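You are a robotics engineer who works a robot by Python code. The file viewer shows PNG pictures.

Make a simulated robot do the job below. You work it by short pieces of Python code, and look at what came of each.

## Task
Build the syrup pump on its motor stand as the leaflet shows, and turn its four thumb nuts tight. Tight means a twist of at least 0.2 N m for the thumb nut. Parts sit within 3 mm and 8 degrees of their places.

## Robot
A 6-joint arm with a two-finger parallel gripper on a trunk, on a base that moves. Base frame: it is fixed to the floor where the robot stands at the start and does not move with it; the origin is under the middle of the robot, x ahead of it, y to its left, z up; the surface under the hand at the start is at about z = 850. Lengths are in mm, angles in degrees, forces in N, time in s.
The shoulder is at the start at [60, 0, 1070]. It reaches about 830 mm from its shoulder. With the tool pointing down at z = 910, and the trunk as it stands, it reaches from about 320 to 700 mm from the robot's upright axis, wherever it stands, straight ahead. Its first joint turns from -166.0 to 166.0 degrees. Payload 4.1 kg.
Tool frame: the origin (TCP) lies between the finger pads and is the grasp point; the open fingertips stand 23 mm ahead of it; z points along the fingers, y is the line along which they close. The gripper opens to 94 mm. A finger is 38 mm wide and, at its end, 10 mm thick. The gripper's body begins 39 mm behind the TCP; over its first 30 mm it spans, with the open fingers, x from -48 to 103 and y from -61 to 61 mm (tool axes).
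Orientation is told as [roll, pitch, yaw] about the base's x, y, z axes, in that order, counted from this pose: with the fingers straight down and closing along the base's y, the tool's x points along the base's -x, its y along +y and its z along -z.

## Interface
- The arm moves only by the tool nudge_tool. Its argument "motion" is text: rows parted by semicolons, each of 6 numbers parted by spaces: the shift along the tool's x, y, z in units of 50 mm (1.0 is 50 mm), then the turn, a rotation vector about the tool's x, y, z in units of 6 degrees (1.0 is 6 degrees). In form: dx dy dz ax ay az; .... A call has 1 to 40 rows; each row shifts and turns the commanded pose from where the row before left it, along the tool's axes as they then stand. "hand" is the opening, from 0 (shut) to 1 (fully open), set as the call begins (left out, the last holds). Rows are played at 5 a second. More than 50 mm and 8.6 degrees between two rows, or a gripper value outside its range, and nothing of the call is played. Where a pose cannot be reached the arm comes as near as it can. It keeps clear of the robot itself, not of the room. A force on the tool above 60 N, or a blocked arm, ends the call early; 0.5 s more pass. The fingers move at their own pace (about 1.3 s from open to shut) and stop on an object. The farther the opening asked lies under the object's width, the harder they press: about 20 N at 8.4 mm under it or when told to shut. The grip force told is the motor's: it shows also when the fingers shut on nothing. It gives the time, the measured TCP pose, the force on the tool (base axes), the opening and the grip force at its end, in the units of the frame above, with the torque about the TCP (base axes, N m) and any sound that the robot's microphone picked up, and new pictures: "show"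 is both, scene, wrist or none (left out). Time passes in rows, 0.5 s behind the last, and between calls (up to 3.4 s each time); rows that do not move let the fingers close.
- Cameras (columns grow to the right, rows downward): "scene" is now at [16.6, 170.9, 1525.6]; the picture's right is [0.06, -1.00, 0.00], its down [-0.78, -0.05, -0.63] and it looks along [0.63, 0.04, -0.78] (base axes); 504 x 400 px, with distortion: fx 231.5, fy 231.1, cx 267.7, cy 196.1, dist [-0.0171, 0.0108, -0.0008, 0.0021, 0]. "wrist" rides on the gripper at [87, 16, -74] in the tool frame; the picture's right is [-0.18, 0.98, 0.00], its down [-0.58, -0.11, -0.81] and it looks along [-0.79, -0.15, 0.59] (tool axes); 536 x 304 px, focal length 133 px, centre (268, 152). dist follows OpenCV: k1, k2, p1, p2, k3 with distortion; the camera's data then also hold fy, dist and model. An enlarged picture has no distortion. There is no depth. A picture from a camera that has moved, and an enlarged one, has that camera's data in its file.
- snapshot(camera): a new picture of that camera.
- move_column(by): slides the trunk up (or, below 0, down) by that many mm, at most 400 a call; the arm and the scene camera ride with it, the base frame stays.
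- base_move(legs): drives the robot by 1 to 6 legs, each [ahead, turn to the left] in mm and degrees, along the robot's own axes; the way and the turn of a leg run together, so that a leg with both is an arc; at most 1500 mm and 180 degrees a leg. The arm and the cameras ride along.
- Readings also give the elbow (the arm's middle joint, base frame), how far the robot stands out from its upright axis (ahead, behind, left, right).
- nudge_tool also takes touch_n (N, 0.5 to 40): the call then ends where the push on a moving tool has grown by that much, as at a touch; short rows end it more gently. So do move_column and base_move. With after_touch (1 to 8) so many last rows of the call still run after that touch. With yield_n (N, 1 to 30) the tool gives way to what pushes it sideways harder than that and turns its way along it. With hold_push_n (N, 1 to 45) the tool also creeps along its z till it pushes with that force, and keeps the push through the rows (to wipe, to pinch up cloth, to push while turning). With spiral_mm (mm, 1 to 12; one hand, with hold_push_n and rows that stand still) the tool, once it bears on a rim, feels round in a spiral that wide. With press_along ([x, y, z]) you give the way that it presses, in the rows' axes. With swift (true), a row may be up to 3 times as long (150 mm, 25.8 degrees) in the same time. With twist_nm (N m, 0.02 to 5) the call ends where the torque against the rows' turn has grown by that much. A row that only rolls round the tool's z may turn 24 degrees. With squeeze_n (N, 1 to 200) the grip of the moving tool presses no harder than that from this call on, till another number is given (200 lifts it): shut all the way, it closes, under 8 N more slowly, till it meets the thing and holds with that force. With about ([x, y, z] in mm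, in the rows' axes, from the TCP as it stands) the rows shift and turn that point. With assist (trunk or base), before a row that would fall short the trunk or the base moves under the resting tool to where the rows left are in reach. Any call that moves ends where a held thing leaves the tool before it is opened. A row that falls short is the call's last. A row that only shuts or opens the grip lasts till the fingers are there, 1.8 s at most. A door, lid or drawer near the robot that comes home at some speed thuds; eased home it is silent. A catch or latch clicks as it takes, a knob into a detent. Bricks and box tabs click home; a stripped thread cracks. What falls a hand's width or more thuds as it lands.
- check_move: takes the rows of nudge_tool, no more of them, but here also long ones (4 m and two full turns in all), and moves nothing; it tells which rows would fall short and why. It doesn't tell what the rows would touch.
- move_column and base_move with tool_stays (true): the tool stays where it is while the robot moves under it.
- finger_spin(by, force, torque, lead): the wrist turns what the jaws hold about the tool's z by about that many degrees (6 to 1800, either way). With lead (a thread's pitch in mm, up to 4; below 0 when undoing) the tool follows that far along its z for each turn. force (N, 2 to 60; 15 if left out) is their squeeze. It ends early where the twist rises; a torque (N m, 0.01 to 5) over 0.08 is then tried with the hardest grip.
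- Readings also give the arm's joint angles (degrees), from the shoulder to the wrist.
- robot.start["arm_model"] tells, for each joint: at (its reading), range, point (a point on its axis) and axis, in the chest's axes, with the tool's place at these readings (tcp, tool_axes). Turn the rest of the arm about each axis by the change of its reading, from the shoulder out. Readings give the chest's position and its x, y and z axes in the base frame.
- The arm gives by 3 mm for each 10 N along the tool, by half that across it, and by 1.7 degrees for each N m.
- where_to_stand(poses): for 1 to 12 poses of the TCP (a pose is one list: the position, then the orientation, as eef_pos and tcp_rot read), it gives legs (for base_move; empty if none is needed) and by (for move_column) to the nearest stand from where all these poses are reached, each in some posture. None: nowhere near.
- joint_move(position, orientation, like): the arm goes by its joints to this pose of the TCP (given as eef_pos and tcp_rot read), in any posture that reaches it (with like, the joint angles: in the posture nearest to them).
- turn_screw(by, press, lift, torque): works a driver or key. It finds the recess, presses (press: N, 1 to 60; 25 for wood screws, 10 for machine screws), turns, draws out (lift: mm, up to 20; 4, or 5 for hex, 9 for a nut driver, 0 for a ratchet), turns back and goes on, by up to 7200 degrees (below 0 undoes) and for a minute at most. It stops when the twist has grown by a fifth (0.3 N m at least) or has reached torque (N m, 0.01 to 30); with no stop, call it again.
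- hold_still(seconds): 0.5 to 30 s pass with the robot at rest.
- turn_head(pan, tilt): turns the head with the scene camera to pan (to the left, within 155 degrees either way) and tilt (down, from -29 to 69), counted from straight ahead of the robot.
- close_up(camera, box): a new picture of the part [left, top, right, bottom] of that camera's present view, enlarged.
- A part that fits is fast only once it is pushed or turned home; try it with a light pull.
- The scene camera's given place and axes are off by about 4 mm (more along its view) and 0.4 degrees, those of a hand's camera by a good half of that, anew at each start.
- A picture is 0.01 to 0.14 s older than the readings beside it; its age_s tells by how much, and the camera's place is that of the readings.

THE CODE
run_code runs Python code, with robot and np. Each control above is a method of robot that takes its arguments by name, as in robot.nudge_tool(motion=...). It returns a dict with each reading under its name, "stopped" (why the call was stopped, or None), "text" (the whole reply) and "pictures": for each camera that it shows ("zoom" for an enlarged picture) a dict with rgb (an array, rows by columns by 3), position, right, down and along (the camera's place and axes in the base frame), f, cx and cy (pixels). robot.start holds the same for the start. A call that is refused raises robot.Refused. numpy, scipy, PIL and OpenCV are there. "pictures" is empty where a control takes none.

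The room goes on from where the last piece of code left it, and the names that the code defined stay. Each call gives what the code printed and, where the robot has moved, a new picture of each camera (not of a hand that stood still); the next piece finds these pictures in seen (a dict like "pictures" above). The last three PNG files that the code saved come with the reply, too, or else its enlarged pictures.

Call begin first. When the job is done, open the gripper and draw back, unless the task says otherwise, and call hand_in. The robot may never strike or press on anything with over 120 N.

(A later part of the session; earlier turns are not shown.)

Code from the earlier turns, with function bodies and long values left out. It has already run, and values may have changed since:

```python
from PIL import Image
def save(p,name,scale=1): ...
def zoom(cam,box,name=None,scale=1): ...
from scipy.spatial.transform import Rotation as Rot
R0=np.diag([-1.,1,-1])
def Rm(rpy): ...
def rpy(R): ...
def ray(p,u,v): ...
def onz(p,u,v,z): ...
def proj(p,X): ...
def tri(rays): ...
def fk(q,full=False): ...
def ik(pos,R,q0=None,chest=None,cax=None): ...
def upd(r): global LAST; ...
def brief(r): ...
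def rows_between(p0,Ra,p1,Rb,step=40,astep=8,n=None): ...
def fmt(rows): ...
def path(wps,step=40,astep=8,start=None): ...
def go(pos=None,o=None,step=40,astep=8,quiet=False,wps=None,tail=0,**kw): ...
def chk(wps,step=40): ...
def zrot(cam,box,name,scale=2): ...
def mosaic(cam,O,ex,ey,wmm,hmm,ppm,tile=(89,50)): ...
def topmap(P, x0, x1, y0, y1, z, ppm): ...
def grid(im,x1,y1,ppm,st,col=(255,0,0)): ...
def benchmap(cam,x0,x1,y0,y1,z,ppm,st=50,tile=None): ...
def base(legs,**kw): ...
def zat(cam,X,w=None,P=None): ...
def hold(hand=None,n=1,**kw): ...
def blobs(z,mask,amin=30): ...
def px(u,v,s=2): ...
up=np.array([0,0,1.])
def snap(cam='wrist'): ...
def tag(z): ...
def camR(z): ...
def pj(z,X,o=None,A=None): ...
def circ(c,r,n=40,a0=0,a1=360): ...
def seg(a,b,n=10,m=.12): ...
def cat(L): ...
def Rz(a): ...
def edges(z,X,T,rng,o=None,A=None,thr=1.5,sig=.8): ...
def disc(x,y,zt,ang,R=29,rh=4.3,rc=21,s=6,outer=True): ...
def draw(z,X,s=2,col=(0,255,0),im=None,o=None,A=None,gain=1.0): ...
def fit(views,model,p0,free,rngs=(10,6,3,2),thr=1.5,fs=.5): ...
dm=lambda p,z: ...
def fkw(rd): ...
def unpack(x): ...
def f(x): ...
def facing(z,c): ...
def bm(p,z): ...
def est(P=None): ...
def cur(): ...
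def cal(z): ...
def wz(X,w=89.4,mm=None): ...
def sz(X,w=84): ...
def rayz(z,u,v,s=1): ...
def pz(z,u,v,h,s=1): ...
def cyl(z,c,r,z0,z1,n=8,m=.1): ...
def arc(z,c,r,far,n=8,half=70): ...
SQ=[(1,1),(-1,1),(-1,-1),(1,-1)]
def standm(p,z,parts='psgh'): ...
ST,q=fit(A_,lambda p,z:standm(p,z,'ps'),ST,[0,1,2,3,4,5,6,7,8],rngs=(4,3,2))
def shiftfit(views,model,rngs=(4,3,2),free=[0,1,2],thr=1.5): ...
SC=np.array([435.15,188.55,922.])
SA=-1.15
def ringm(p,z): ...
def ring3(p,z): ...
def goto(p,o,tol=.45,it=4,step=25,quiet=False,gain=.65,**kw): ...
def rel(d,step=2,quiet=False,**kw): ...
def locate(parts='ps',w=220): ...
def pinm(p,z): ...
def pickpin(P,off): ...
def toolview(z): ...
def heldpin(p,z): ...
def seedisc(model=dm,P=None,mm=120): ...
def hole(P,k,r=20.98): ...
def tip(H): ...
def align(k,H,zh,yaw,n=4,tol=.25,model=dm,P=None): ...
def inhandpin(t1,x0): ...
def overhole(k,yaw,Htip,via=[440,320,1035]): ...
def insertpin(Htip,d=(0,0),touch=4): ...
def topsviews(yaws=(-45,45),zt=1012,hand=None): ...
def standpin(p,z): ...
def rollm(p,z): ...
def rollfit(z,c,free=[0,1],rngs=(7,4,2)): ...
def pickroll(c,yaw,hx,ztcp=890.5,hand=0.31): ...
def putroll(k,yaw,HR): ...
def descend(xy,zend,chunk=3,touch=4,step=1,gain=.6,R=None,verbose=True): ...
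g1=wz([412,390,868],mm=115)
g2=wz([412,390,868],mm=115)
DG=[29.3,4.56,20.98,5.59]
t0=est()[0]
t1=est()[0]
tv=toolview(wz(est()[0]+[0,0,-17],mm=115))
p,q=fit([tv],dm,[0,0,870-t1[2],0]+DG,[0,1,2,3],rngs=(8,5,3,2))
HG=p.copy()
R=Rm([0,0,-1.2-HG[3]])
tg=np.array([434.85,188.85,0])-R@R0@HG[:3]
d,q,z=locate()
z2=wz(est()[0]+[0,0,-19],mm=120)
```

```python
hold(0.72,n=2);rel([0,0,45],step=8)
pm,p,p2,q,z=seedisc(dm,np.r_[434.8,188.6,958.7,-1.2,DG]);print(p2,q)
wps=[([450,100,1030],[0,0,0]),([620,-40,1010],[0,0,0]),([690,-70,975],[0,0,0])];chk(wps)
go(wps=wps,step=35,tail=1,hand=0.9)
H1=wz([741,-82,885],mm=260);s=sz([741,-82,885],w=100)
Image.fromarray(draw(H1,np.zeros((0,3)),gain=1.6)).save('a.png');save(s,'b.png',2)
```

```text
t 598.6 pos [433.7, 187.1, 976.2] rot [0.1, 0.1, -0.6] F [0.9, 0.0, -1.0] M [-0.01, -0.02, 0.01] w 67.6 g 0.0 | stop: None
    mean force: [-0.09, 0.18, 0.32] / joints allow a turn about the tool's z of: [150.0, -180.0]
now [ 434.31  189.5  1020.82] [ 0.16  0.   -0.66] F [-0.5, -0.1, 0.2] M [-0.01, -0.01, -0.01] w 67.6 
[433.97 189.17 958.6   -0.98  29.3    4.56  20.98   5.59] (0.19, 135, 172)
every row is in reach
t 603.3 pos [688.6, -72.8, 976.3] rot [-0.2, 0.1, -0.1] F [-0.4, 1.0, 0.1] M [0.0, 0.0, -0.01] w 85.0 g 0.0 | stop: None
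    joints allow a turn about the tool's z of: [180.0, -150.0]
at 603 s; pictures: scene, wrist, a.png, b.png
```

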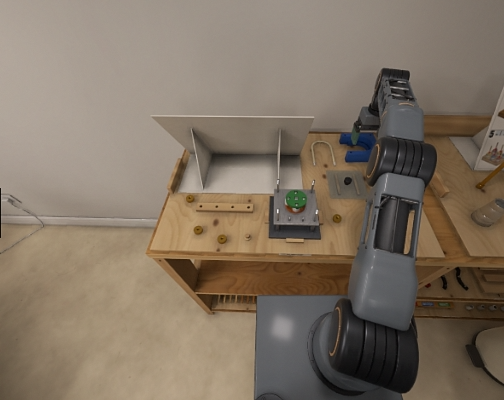

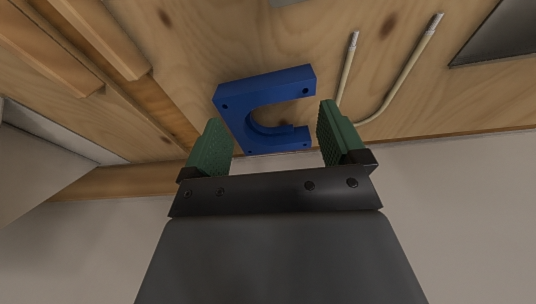

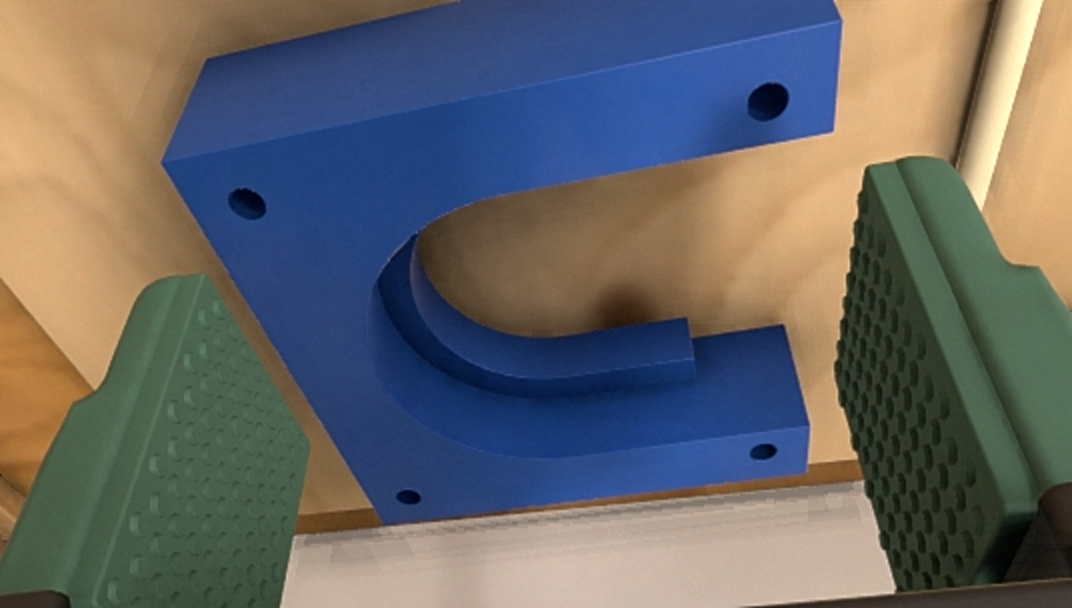

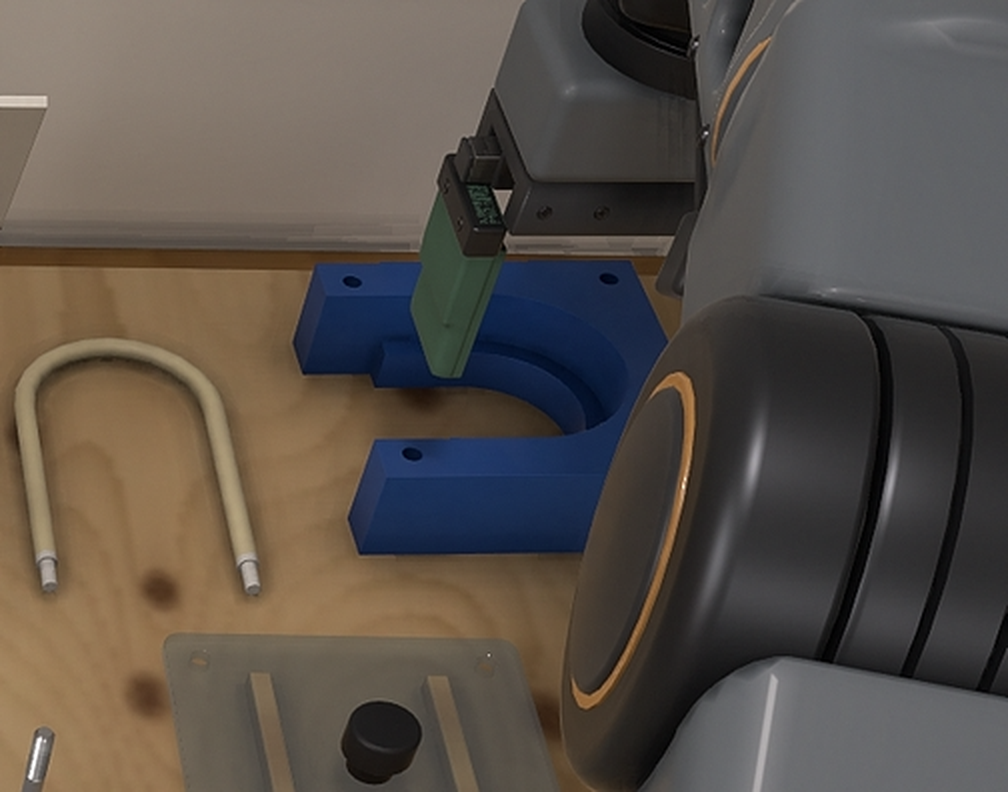

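```python
go([700,-55,965],[0,0,-80],quiet=True,tail=1);H2=wz([741,-82,890],mm=240)
a=pz(H1,205,58,862,2);print('foot',a,tri([(a,up),rayz(H1,162,163,2)]))
zt=tri([(a,up),rayz(H1,162,163,2)])[0][2]
for n,uv in dict(c1=(162,163),c2=(842,20),c3=(833,131),c4=(809,425),c5=(806,472),c6=(385,524),h1=(247,203),h2=(768,101),h3=(763,451),h4=(408,497)).items(): print(n,pz(H1,*uv,zt,2))
b=pz(H1,688,319,862,2);print('ledge end',b,tri([(b,up),rayz(H1,694,358,2)]))
Image.fromarray(draw(H2,np.zeros((0,3)),gain=1.6)).save('a.png')
```

```text
foot [ 681.4  -142.69  862.  ] (array([ 681.55, -142.55,  900.51]), [0.21, 0.21])
c1 [ 681.7  -142.41  900.51]
c2 [678.72 -19.26 900.51]
c3 [698.63 -18.83 900.51]
c4 [782.   -17.05 900.51]
c5 [802.37 -16.39 900.51]
c6 [ 805.12 -139.56  900.51]
h1 [ 692.81 -130.55  900.51]
h2 [690.59 -30.67 900.51]
h3 [790.69 -28.42 900.51]
h4 [ 793.1  -128.61  900.51]
ledge end [775.54 -43.65 862.  ] (array([775.54, -43.68, 877.54]), [0.03, 0.03])
at 606 s; pictures: scene, wrist, a.png
```

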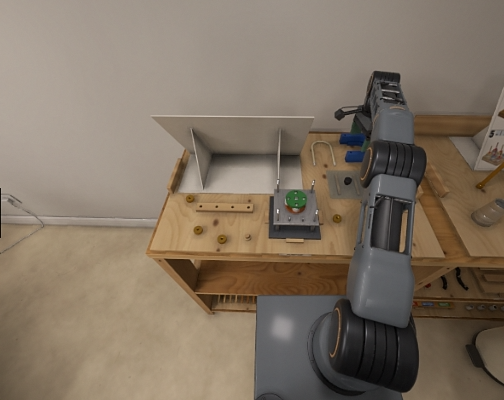

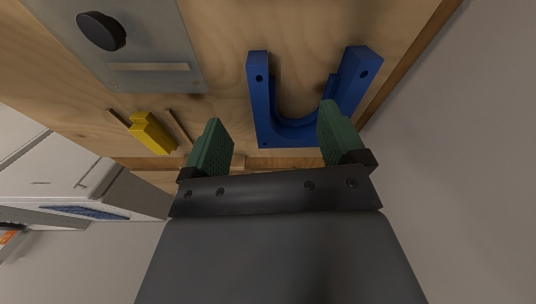

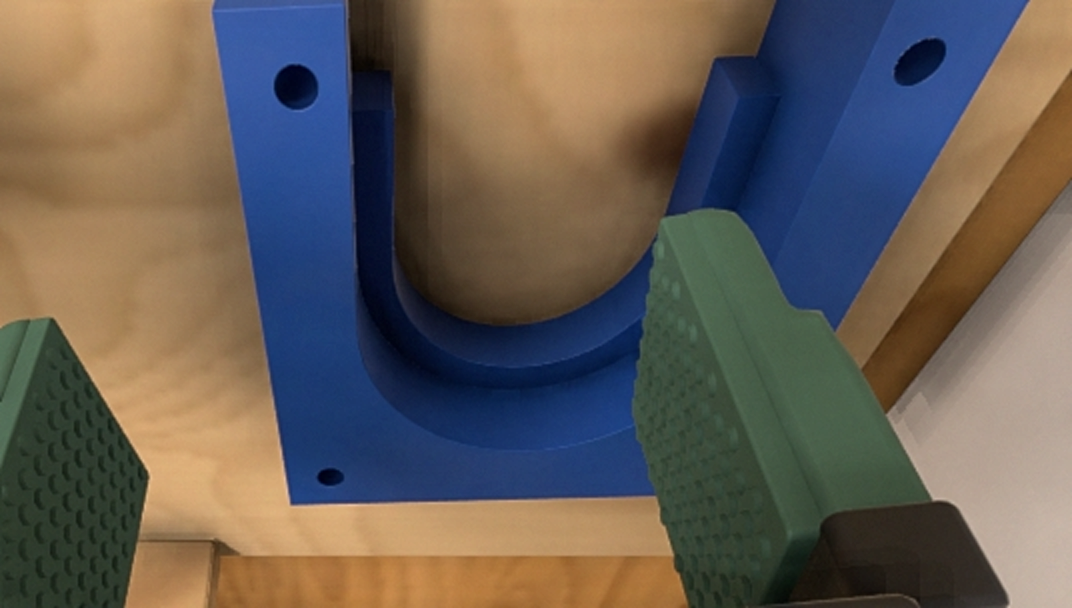

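```python
def housm(p,z,parts='oh'):
    x,y,zt,a,rx,ry,hw,wi,rh=p
    Q=Rot.from_euler('xy',[rx,ry],degrees=True).as_matrix()@Rz(a);c=np.array([x,y,zt]);L=[]
    if 'o' in parts:
        P=[(-hw,-wi),(-hw,-hw),(hw,-hw),(hw,hw),(-hw,hw),(-hw,wi)]
        for A,B in zip(P[:-1],P[1:]): L.append(seg([*A,0],[*B,0],24 if abs(np.subtract(A,B)).max()>50 else 6,.06))
        L+=[seg([-hw,s*wi,0],[0,s*wi,0],12,.06) for s in (1,-1)]+[circ([0,0,0],wi,24,-90,90)]
    if 'h' in parts: L+=[circ([50*u,50*v,0],rh,16) for u,v in SQ]
    X,T=cat(L);return c+X@Q.T,T@Q.T
HS=np.array([741.8,-79.6,901,-88.7,0,0,62,42,3.5])
p,q=fit([H1,H2],housm,HS,[0,1,2,3,6,7,8],rngs=(6,4,2),thr=1.);print(p,q);HS=p
Image.fromarray(np.vstack([draw(z,housm(p,z)[0],gain=1.6) for z in (H1,H2)])).save('a.png')
g=HS[:3]+Rz(HS[3])@[-29,-52,0];print(g)
goto([g[0],g[1],935],[0,0,HS[3]],hand=0.33,it=2)
r=descend(g,904.5,chunk=11,step=2.5)
```

```text
[742.48 -79.49 899.85 -88.66   0.     0.    62.12  41.68   3.48] (0.33, 269, 392)
[689.81 -51.72 899.85]
at [690.1  -52.03 934.38] [ -0.07   0.06 -88.57] err [ 0.29 -0.32 -0.62] tries 2 F [-0.5, 0.2, 0.5] w 31.1
z 924.8 exy [ 0.63 -0.35] F [0.4, -0.4, -0.3] M [-0.03, 0.0, 0.02] w 31.1  
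z 912.7 exy [ 0.13 -0.68] F [-0.6, 0.1, -0.2] M [0.0, -0.06, 0.01] w 31.1  
z 905.0 exy [-0.6   0.65] F [-0.1, -0.1, -0.1] M [0.01, -0.01, -0.04] w 31.1
at 612 s; pictures: scene, wrist, a.png
```

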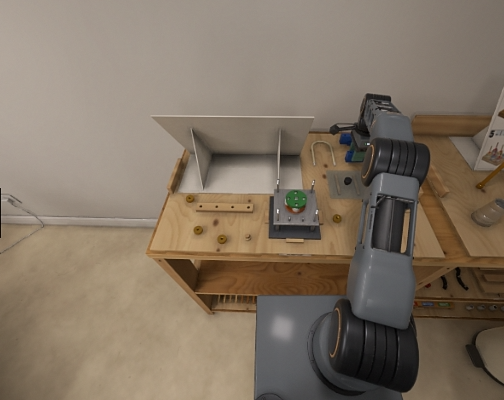

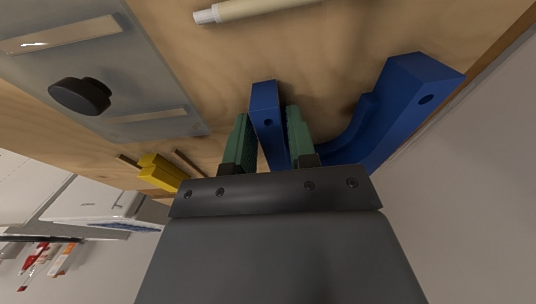

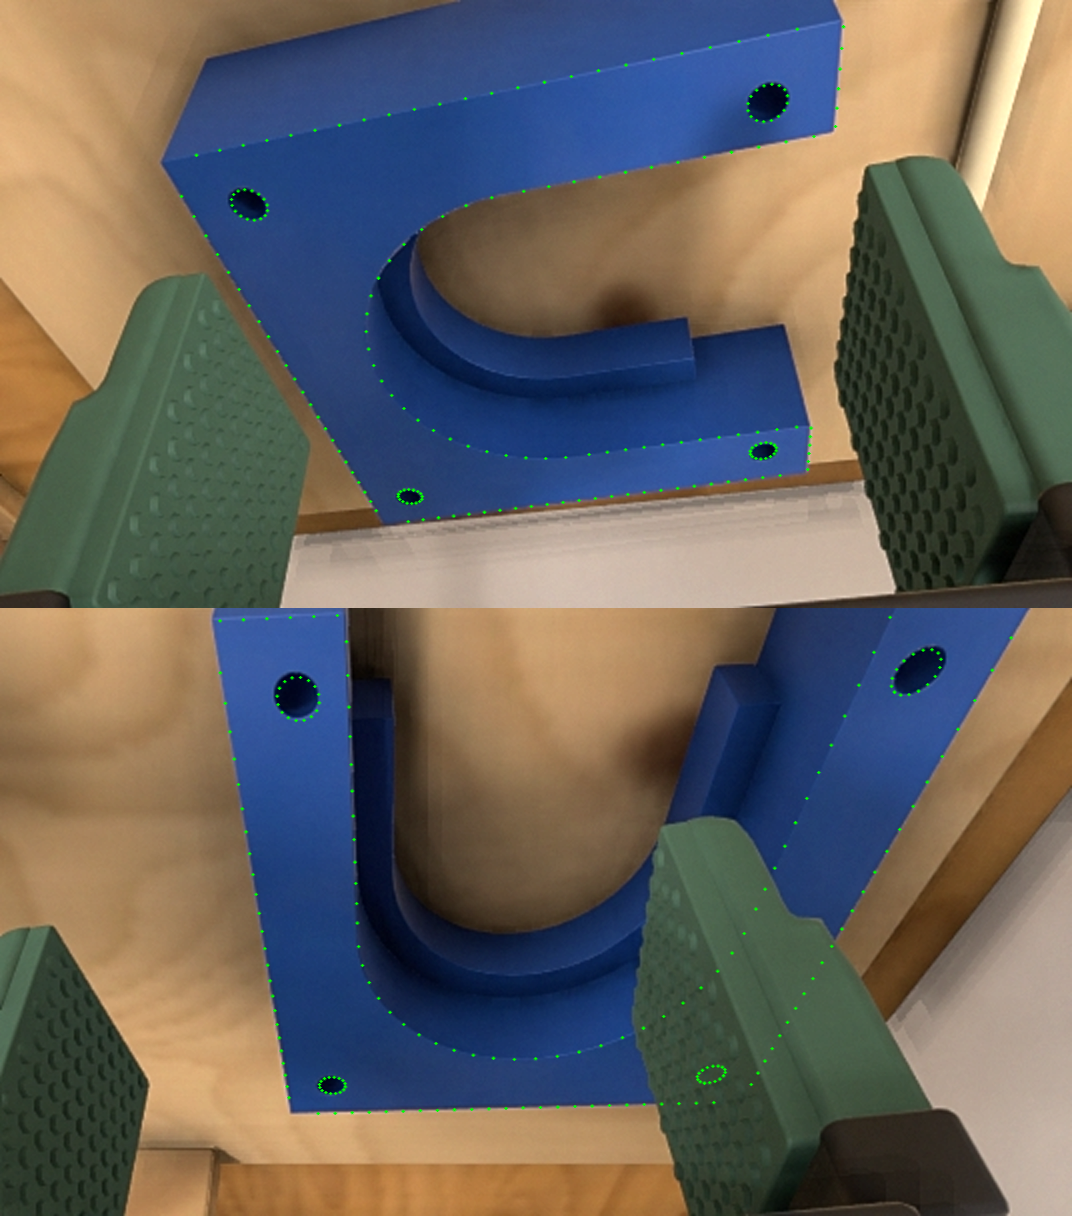

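```python
r=descend(g,903.3,chunk=3,step=1)
r=hold(0,squeeze_n=200,n=4);t1,R1=est();print(t1,rpy(R1))
def hviews():
    t,R=est();return [toolview(wz(t+R@R0@np.array(c),mm=m)) for c,m in (([-25,0,-10],90),([-25,100,-10],90),([10,50,-10],260))]
def hbot(p,z):
    X,T=housm(p,z);x,y,zt,a,rx,ry,hw,wi,rh=p;Q=Rot.from_euler('xy',[rx,ry],degrees=True).as_matrix()@Rz(a);c=np.array([x,y,zt]);L=[]
    for s in (1,-1):
        L+=[seg([-hw,s*wi,-38],[-hw,s*hw,-38],8),seg([-hw,s*wi,-38],[-hw,s*wi,0],10),seg([-hw,s*hw,-38],[-hw,s*hw,0],10)]
    L.append(seg([-hw,wi,-38],[-37,wi,-38],8))
    X2,T2=cat(L);return np.vstack([X,c+X2@Q.T]),np.vstack([T,T2@Q.T])
HV0=hviews();Q=(R1@R0).T
p0=np.r_[Q@(HS[:3]-t1),HS[3]-rpy(R1)[2],0,0,62,41.7,3.5]
p0,q=fit(HV0,hbot,p0,[0,1,2,3,4,5],rngs=(8,5,3,2),thr=1.);print(p0,q)
rel([0,0,15],step=1.5);r=upd(robot.hold_still(seconds=1));brief(r)
HV=hviews();p1,q=fit(HV,hbot,p0,[0,1,2,3,4,5],rngs=(14,10,6,3,2),thr=1.);print(p1,q)
Image.fromarray(np.vstack([draw(z,hbot(p1,z)[0],1.5,gain=1.8) for z in HV])).save('a.png')
```

```text
z 902.9 exy [-0.35 -0.52] F [0.1, 0.0, -0.9] M [0.02, -0.02, 0.02] w 31.1  
t 614.1 pos [689.4, -52.1, 903.5] rot [0.1, 0.0, -88.6] F [0.4, 0.2, -0.1] M [-0.06, 0.12, 0.03] w 20.4 g 20.4 | stop: None
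    mean force: [0.05, -0.01, 0.11] / joints allow a turn about the tool's z of: [90.0, -240.0]
[689.27 -52.02 903.57] [  0.07   0.06 -88.64]
[28.16 51.87 -3.13 -0.14  0.05 -0.03 62.   41.7   3.5 ] (0.37, 191, 780)
now [689.57 -52.34 918.22] [  0.2   -0.16 -88.63] F [0.0, -0.3, -1.8] M [0.12, 0.09, 0.0] w 20.4 
t 617.6 pos [689.1, -52.2, 918.5] rot [0.1, -0.1, -88.6] F [1.0, -0.3, -1.5] M [0.11, 0.1, 0.0] w 20.4 g 20.0 | stop: None
    mean force: [0.32, 0.02, -2.46]
[28.18 51.86 -3.09 -0.15  0.05 -0.07 62.   41.7   3.5 ] (0.33, 213, 780)
at 618 s; pictures: scene, wrist, a.png
```

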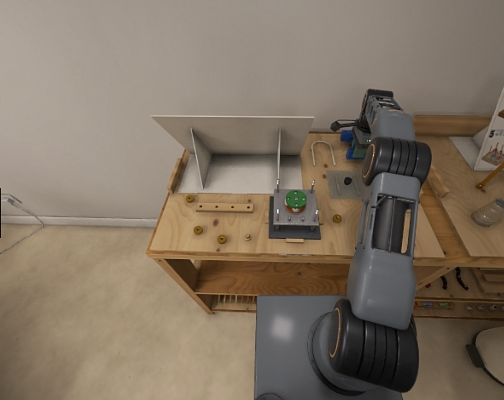

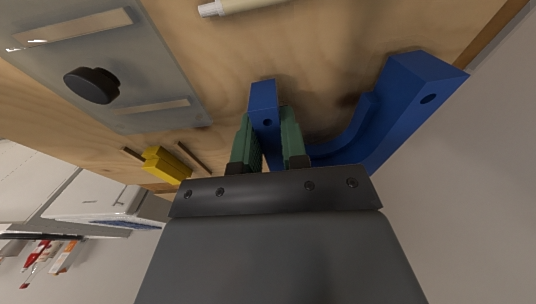

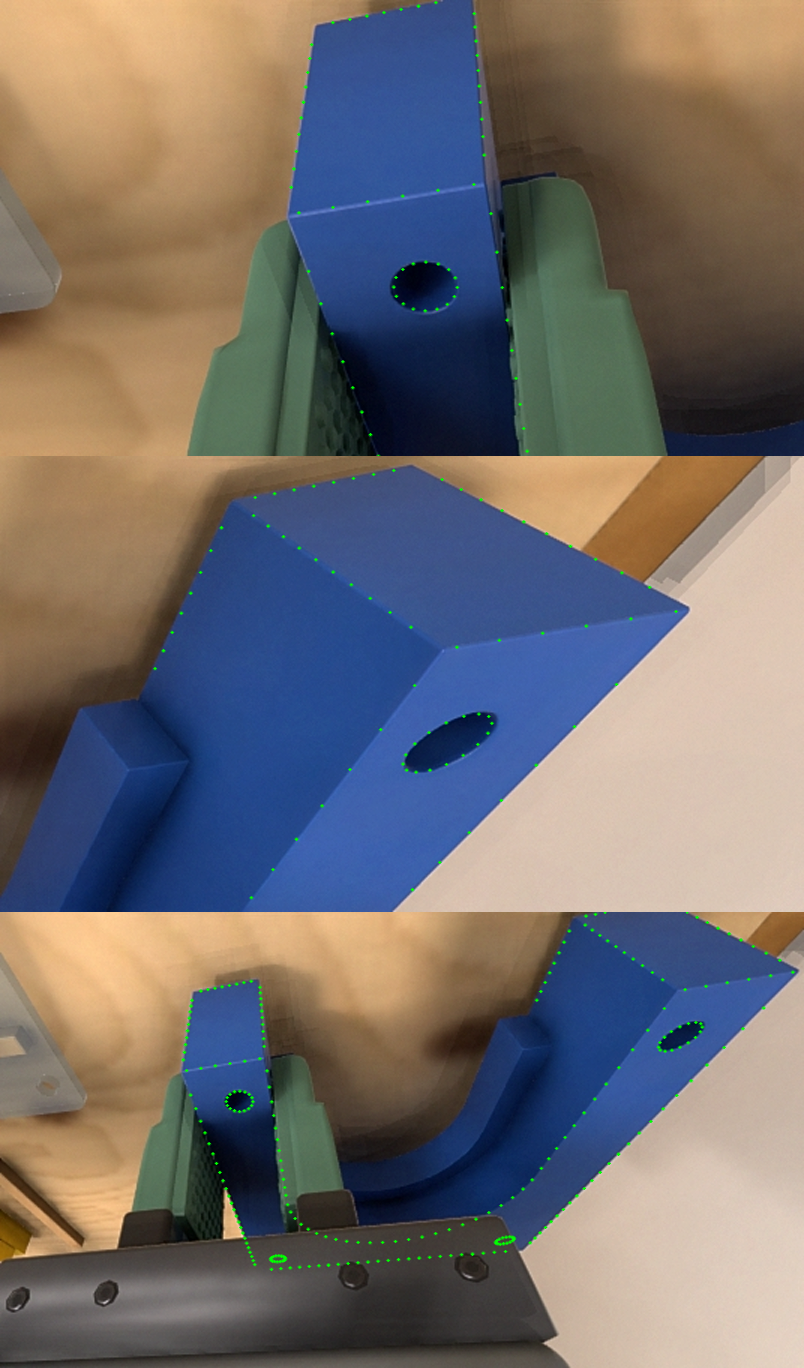

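```python
R=Rm([0,0,SA-p1[3]]);tg=SC-R@R0@np.r_[p1[:2],0];print(tg)
wps=[([680,-52,975],[0,0,-88]),([540,-60,1040],[0,0,-88]),([430,-10,1045],[0,0,-20]),([408,60,1045],R),([tg[0],tg[1],1042],R)];chk(wps)
go(wps=wps,step=18,astep=4,tail=2)
HV=hviews();p1,q=fit(HV,hbot,p1,[0,1,2,3,4,5],rngs=(8,6,3,2),thr=1.);print(p1,q)
d,q,z=locate(w=300);print(d,q)
Image.fromarray(draw(z,standm(ST,z)[0],gain=1.4)).save('a.png')
```

```text
[406.07 137.18 922.  ]
every row is in reach
t 626.4 pos [406.3, 137.1, 1043.8] rot [0.1, 0.3, -1.0] F [-0.1, 0.3, -1.4] M [-0.07, 0.09, 0.0] w 20.4 g 19.9 | stop: None
    mean force: [0.31, 0.14, -2.38] / joints allow a turn about the tool's z of: [160.0, -180.0]
[27.99 51.72 -2.81 -0.29 -0.15 -0.14 62.   41.7   3.5 ] (0.34, 216, 780)
[ 0.16  0.23 -0.09] (0.17, 109, 208)
at 626 s; pictures: scene, wrist, a.png
```

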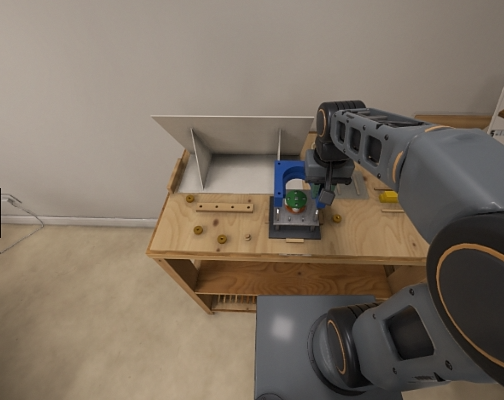

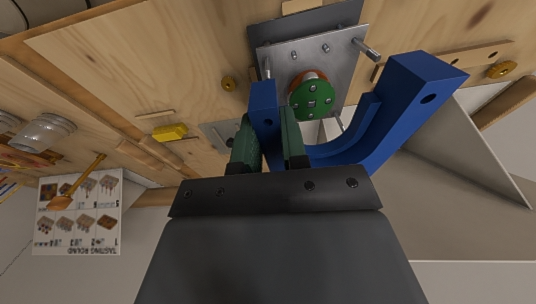

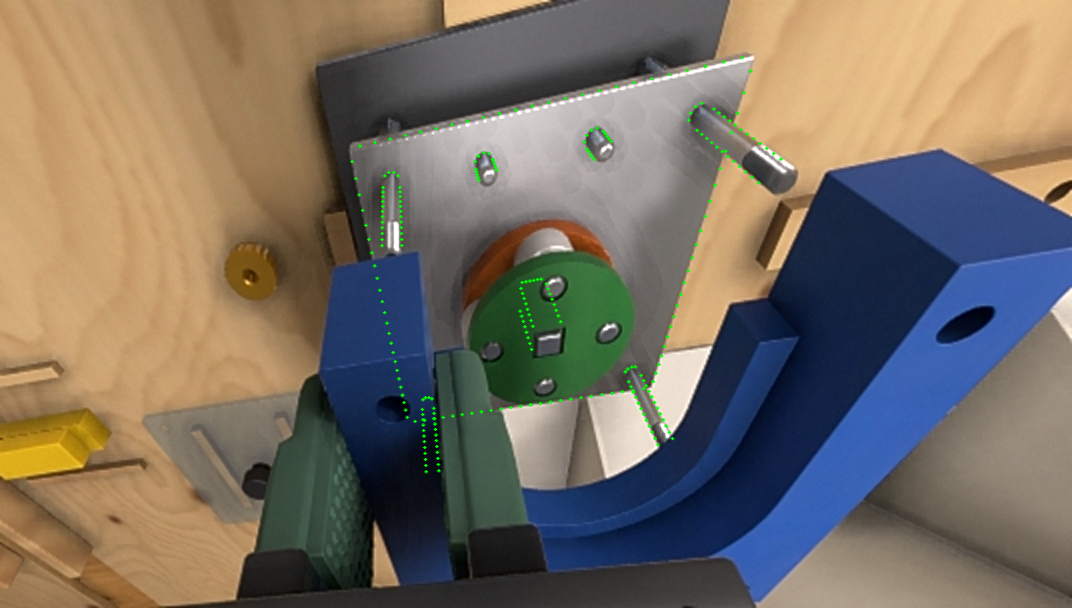

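```python
HH=np.array([28.1,51.8,-3.0,-0.2])
STUDS=np.array([SC+Rz(SA)@[50*a,50*b,56] for a,b in SQ])
def herr(d=np.zeros(3)):
    t,R=est();return np.array([t+d+R@R0@(HH[:3]+Rz(HH[3])@[50*a,50*b,-38]) for a,b in SQ])-STUDS
R=Rm([0,0,SA-HH[3]]);tg=SC-R@R0@np.r_[HH[:2],0]
r=descend(tg,1022,chunk=6,step=1.5,R=R)
d,q,z=locate(w=300);print(d,q,rpy(est()[1]));print(herr(d))
```

```text
z 1037.2 exy [ 0.75 -0.22] F [0.9, -0.2, -2.3] M [-0.13, 0.09, 0.04] w 20.4  
z 1031.0 exy [-0.16 -0.37] F [0.9, 0.7, -2.0] M [-0.12, 0.11, -0.01] w 20.4  
z 1025.6 exy [-0.    0.21] F [0.2, -0.4, -2.0] M [-0.13, 0.1, -0.01] w 20.4  
z 1021.8 exy [0.09 0.15] F [0.1, -0.5, -1.1] M [-0.1, 0.12, -0.01] w 20.4  
[-0.11  0.1  -0.31] (0.25, 102, 208) [ 0.08 -0.06 -0.95]
[[0.02 0.31 2.72]
 [0.02 0.31 2.61]
 [0.02 0.31 2.47]
 [0.02 0.31 2.58]]
at 631 s; pictures: scene, wrist, 1174_zoom.png
```

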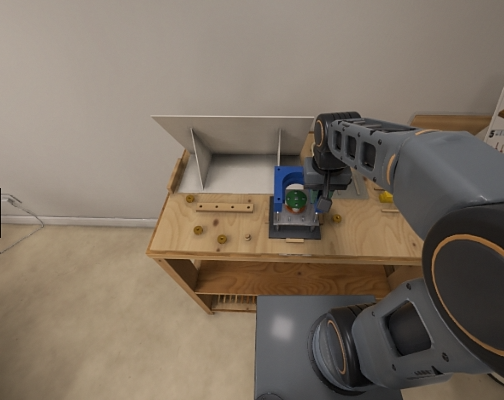

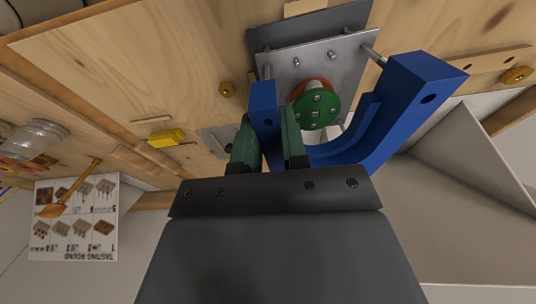

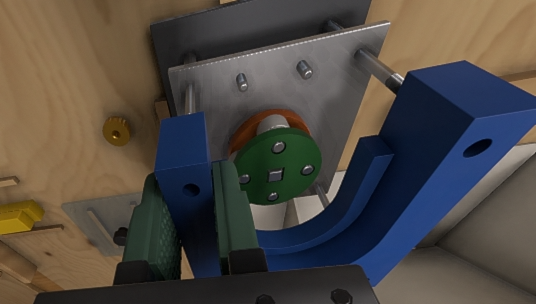

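```python
r=descend(tg,1013,chunk=4.5,step=.6,touch=3,R=R)
if not r['stopped']: r=descend(tg,1003,chunk=5,step=1,touch=3,R=R)
print(herr())
s=sz(SC+[0,0,40]);save(s,'a.png',2)
```

```text
z 1016.0 exy [-0.68 -0.11] F [0.5, 0.7, -2.1] M [-0.13, 0.09, -0.01] w 20.4  
z 1013.2 exy [ 0.28 -0.1 ] F [0.0, 0.0, -2.2] M [-0.1, 0.06, 0.02] w 20.4  
z 1008.5 exy [-0.13  0.07] F [-1.3, 0.4, -1.5] M [-0.1, 0.12, 0.04] w 20.4  
z 1003.8 exy [ 0.17 -0.34] F [0.3, 0.3, -2.5] M [-0.12, 0.07, -0.03] w 20.4  
z 1003.5 exy [-0.05  0.1 ] F [-0.9, -0.8, -1.4] M [-0.14, 0.07, -0.07] w 20.4  
[[  0.17  -0.18 -15.73]
 [  0.17   0.03 -15.77]
 [ -0.03   0.03 -15.48]
 [ -0.04  -0.17 -15.43]]
at 638 s; pictures: scene, wrist, a.png
```

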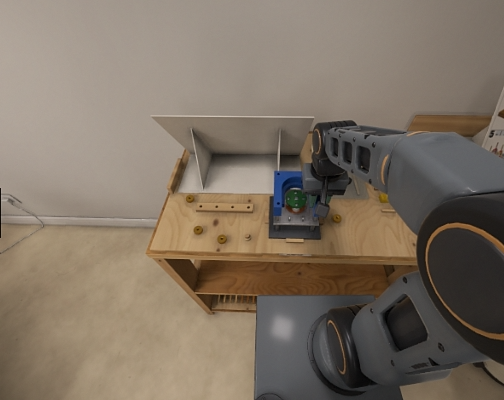

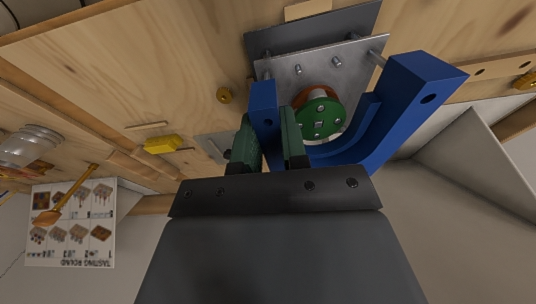

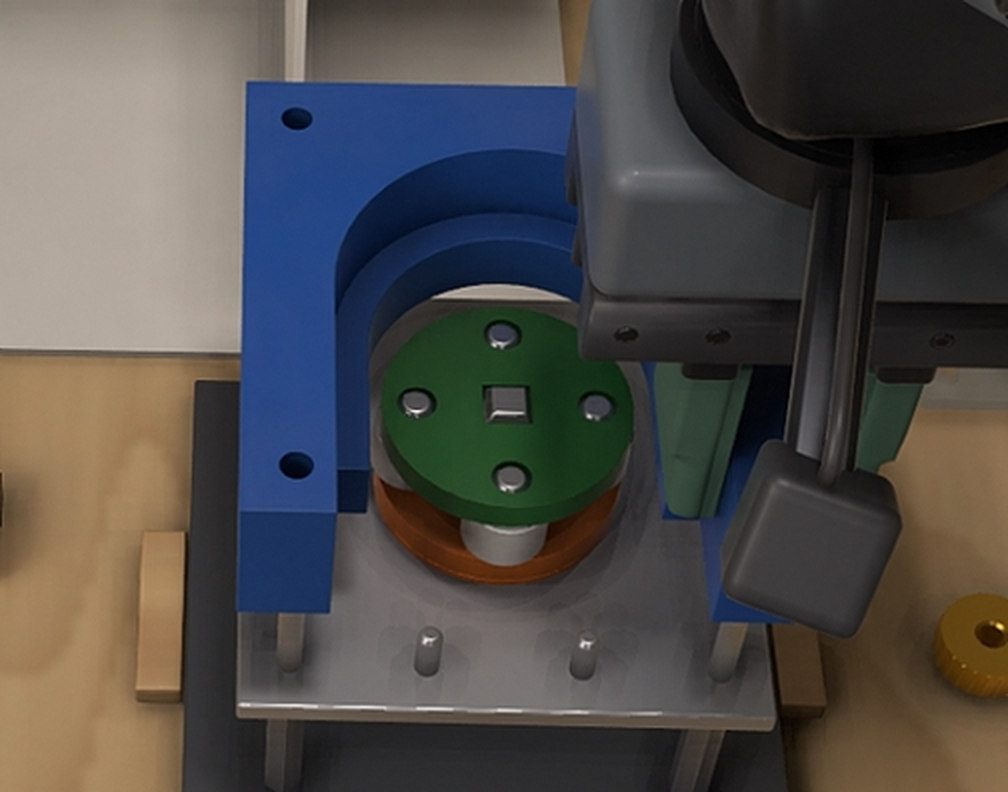

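```python
r=descend(tg,968,chunk=7,step=1,touch=4,R=R)
if not r['stopped']: r=descend(tg,961,chunk=7,step=.5,touch=4,R=R)
print(herr())
s=sz(SC+[0,0,30]);save(s,'a.png',2)
```

```text
z 1001.1 exy [-0.2   0.61] F [0.0, -0.8, -2.6] M [-0.12, 0.11, -0.03] w 20.4 STOP stopped in row 4: the force on the tool changed by as much a 
[[ -0.27   0.65 -17.97]
 [ -0.27   0.58 -17.99]
 [ -0.19   0.58 -17.94]
 [ -0.19   0.65 -17.91]]
at 639 s; pictures: scene, wrist, a.png
```

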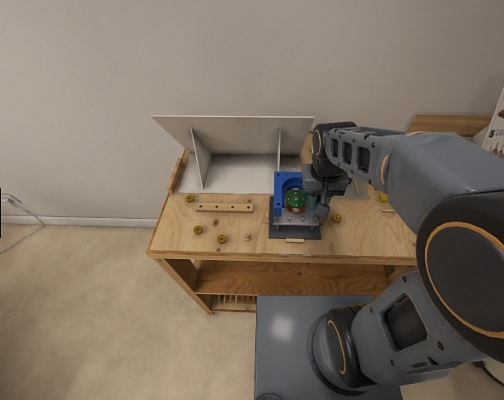

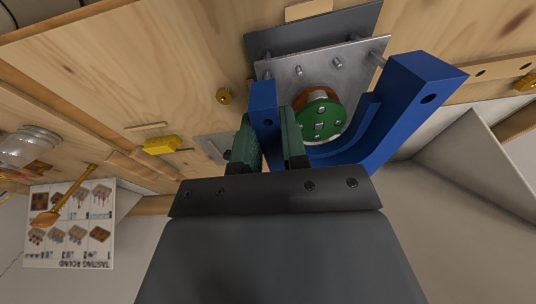

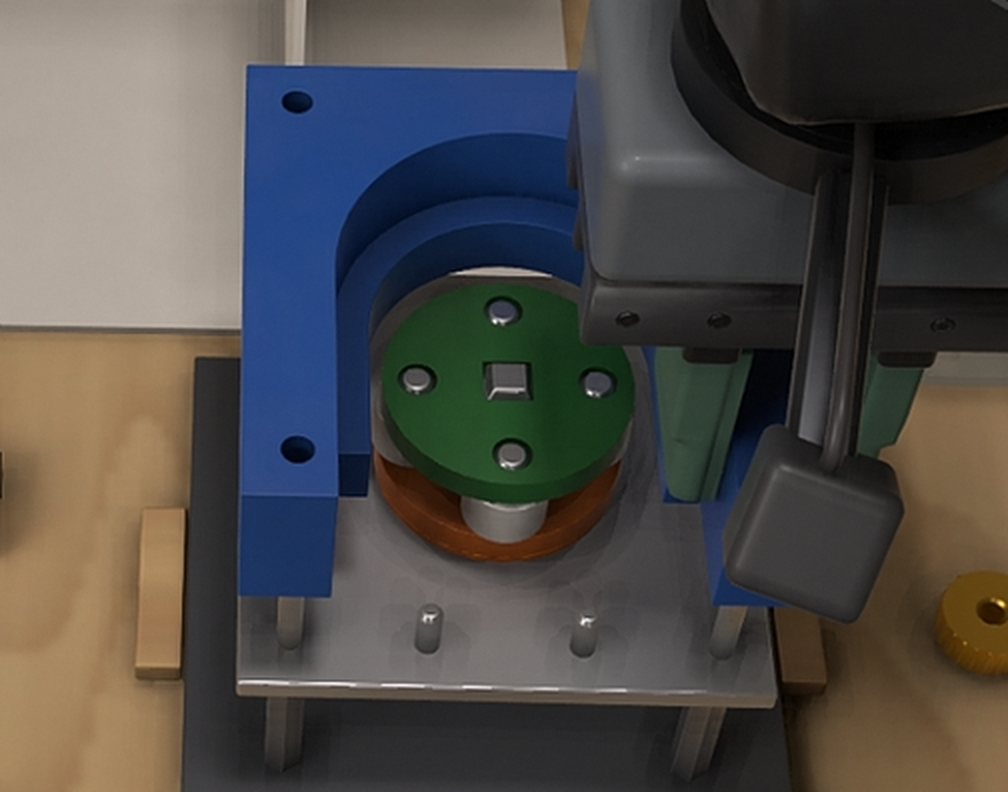

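```python
r=descend(tg,968,chunk=5,step=.8,touch=4,R=R)
if not r['stopped']: r=descend(tg,961,chunk=7,step=.5,touch=4,R=R)
print(herr(),rpy(est()[1]))
s=sz(SC+[0,0,30]);save(s,'a.png',2)
```

```text
z 996.3 exy [0.08 0.1 ] F [0.6, 0.1, -2.3] M [-0.1, 0.05, -0.03] w 20.4  
z 991.4 exy [ 0.29 -0.06] F [-2.4, 0.2, -1.8] M [-0.07, 0.14, -0.02] w 20.4  
z 986.6 exy [-0.07 -0.28] F [0.0, 0.6, -1.2] M [-0.08, 0.12, -0.01] w 20.4  
z 981.0 exy [ 0.13 -0.29] F [0.0, 0.2, -2.4] M [-0.12, 0.07, -0.01] w 20.4  
z 977.3 exy [ 0.05 -0.35] F [-0.4, -0.3, -2.7] M [-0.16, 0.08, -0.01] w 20.4  
z 971.4 exy [ 0.07 -0.27] F [-0.5, -0.4, -1.8] M [-0.09, 0.08, -0.01] w 20.4  
z 968.3 exy [-0.23 -0.45] F [-0.7, -0.5, -1.4] M [-0.12, 0.15, 0.0] w 20.4  
z 964.8 exy [-0.05 -0.58] F [0.0, -0.3, -2.9] M [-0.07, 0.08, -0.01] w 20.4 STOP stopped in row 12: the force on the tool changed by as much  
[[ -0.12  -0.53 -54.22]
 [ -0.12  -0.59 -54.17]
 [ -0.07  -0.59 -54.18]
 [ -0.06  -0.53 -54.22]] [ 0.    0.03 -0.92]
at 654 s; pictures: scene, wrist, a.png
```

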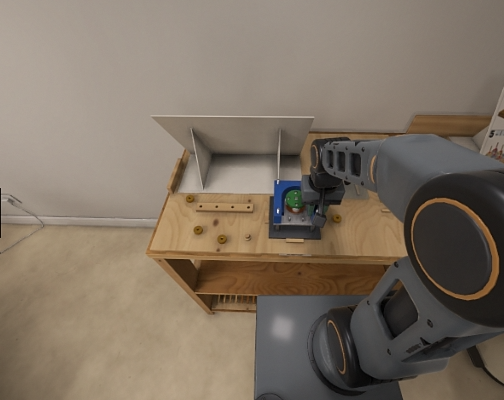

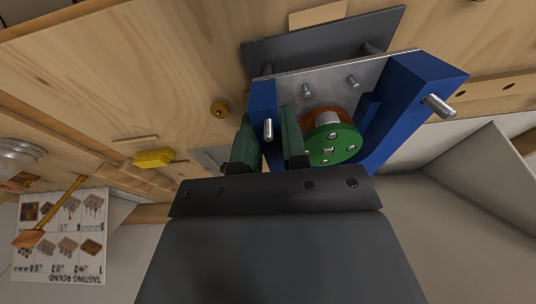

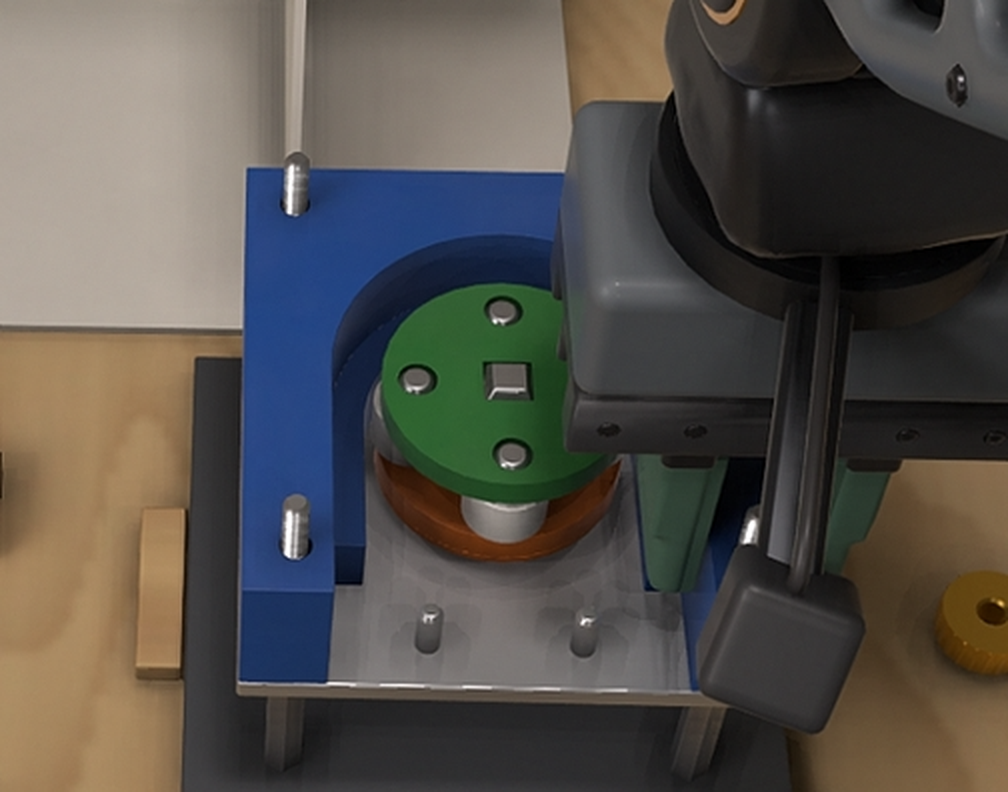

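```python
r=rel([0,.3,-3.5],step=.35,touch_n=6);print(herr()[:,2])
r=hold(0.265,n=3)
r=rel([0,0,30],step=3,touch_n=4)
if not r['stopped']:
    go(wps=[([406,137,1020],None),([440,188,1025],[0,0,0])],hand=0.8,step=20,tail=1)
    z=wz(SC+[0,0,30],w=260);p,q=fit([z],housm,[*SC[:2],960,SA,0,0,62,41.7,3.7],[0,1,2,3,4,5],rngs=(4,3,2),thr=1.);print(p,q)
    Image.fromarray(draw(z,housm(p,z)[0],gain=1.6)).save('a.png')
```

```text
t 656.5 pos [406.4, 135.0, 965.2] rot [0.0, -0.1, -0.9] F [0.0, -0.4, -3.4] M [-0.08, 0.12, -0.05] w 20.4 g 19.9 | stop: stopped in row 10: the force on the tool changed by as much as was asked; the commanded pose now lies on the row's line, as far along as the tool got
    joints allow a turn about the tool's z of: [160.0, -180.0] / stopped in row 10: the force on the tool changed by as much as was asked; the commanded pose now lies on the row's line, as far along as the tool got
now [406.15 136.64 964.81] [ 0.    0.03 -0.92] F [0.0, -0.4, -3.4] M [-0.08, 0.12, -0.05] w 20.4 STOP
[-54.22 -54.18 -54.18 -54.23]
t 657.5 pos [406.4, 135.2, 965.3] rot [0.0, -0.1, -0.9] F [0.9, 0.2, 0.3] M [0.0, 0.0, 0.01] w 24.5 g 0.1 | stop: None
    mean force: [-0.37, -0.3, -0.26] / joints allow a turn about the tool's z of: [160.0, -180.0]
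now [406.45 137.36 994.68] [ 0.   -0.23 -0.81] F [0.0, 0.0, 0.7] M [0.03, 0.03, -0.03] w 24.5 
t 661.9 pos [441.8, 185.4, 1024.6] rot [0.0, 0.1, -0.4] F [-0.2, -0.2, -0.2] M [0.03, 0.01, 0.02] w 75.3 g 0.0 | stop: None
    joints allow a turn about the tool's z of: [150.0, -180.0]
[435.58 188.29 961.36  -0.88   0.03   0.14  62.    41.7    3.7 ] (0.2, 145, 196)
at 662 s; pictures: scene, wrist, a.png
```

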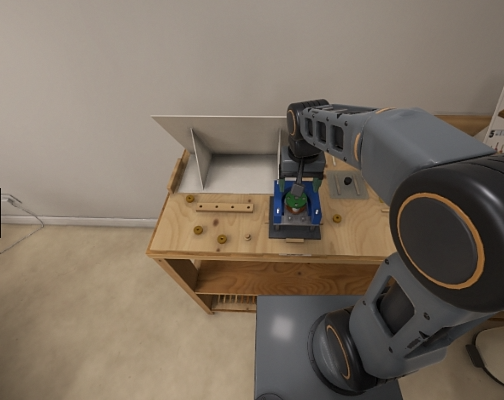

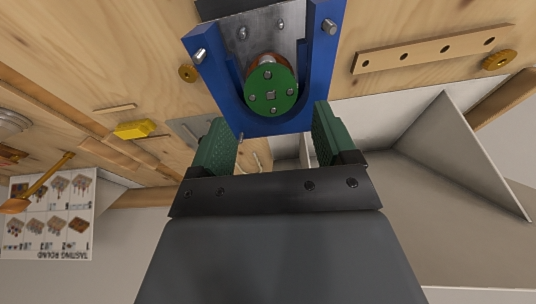

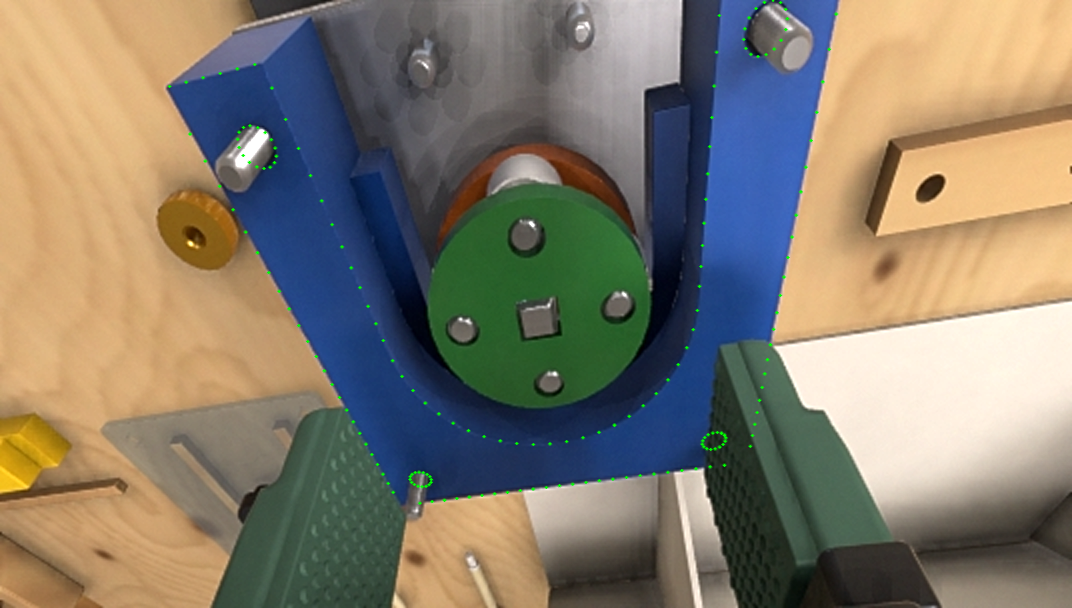

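```python
go(wps=[([435,60,1025],[0,0,90]),([435,55,955],[0,0,90])],step=30,hand=1.0,tail=1,quiet=True)
z=wz([435,126,935],mm=200);z2=wz([435,126,925])
Image.fromarray(np.vstack([draw(z,standm(ST,z,'p')[0],gain=1.6),draw(z2,standm(ST,z2,'p')[0],gain=1.6)])).save('a.png')
```

```text
at 665 s; pictures: scene, wrist, a.png
```

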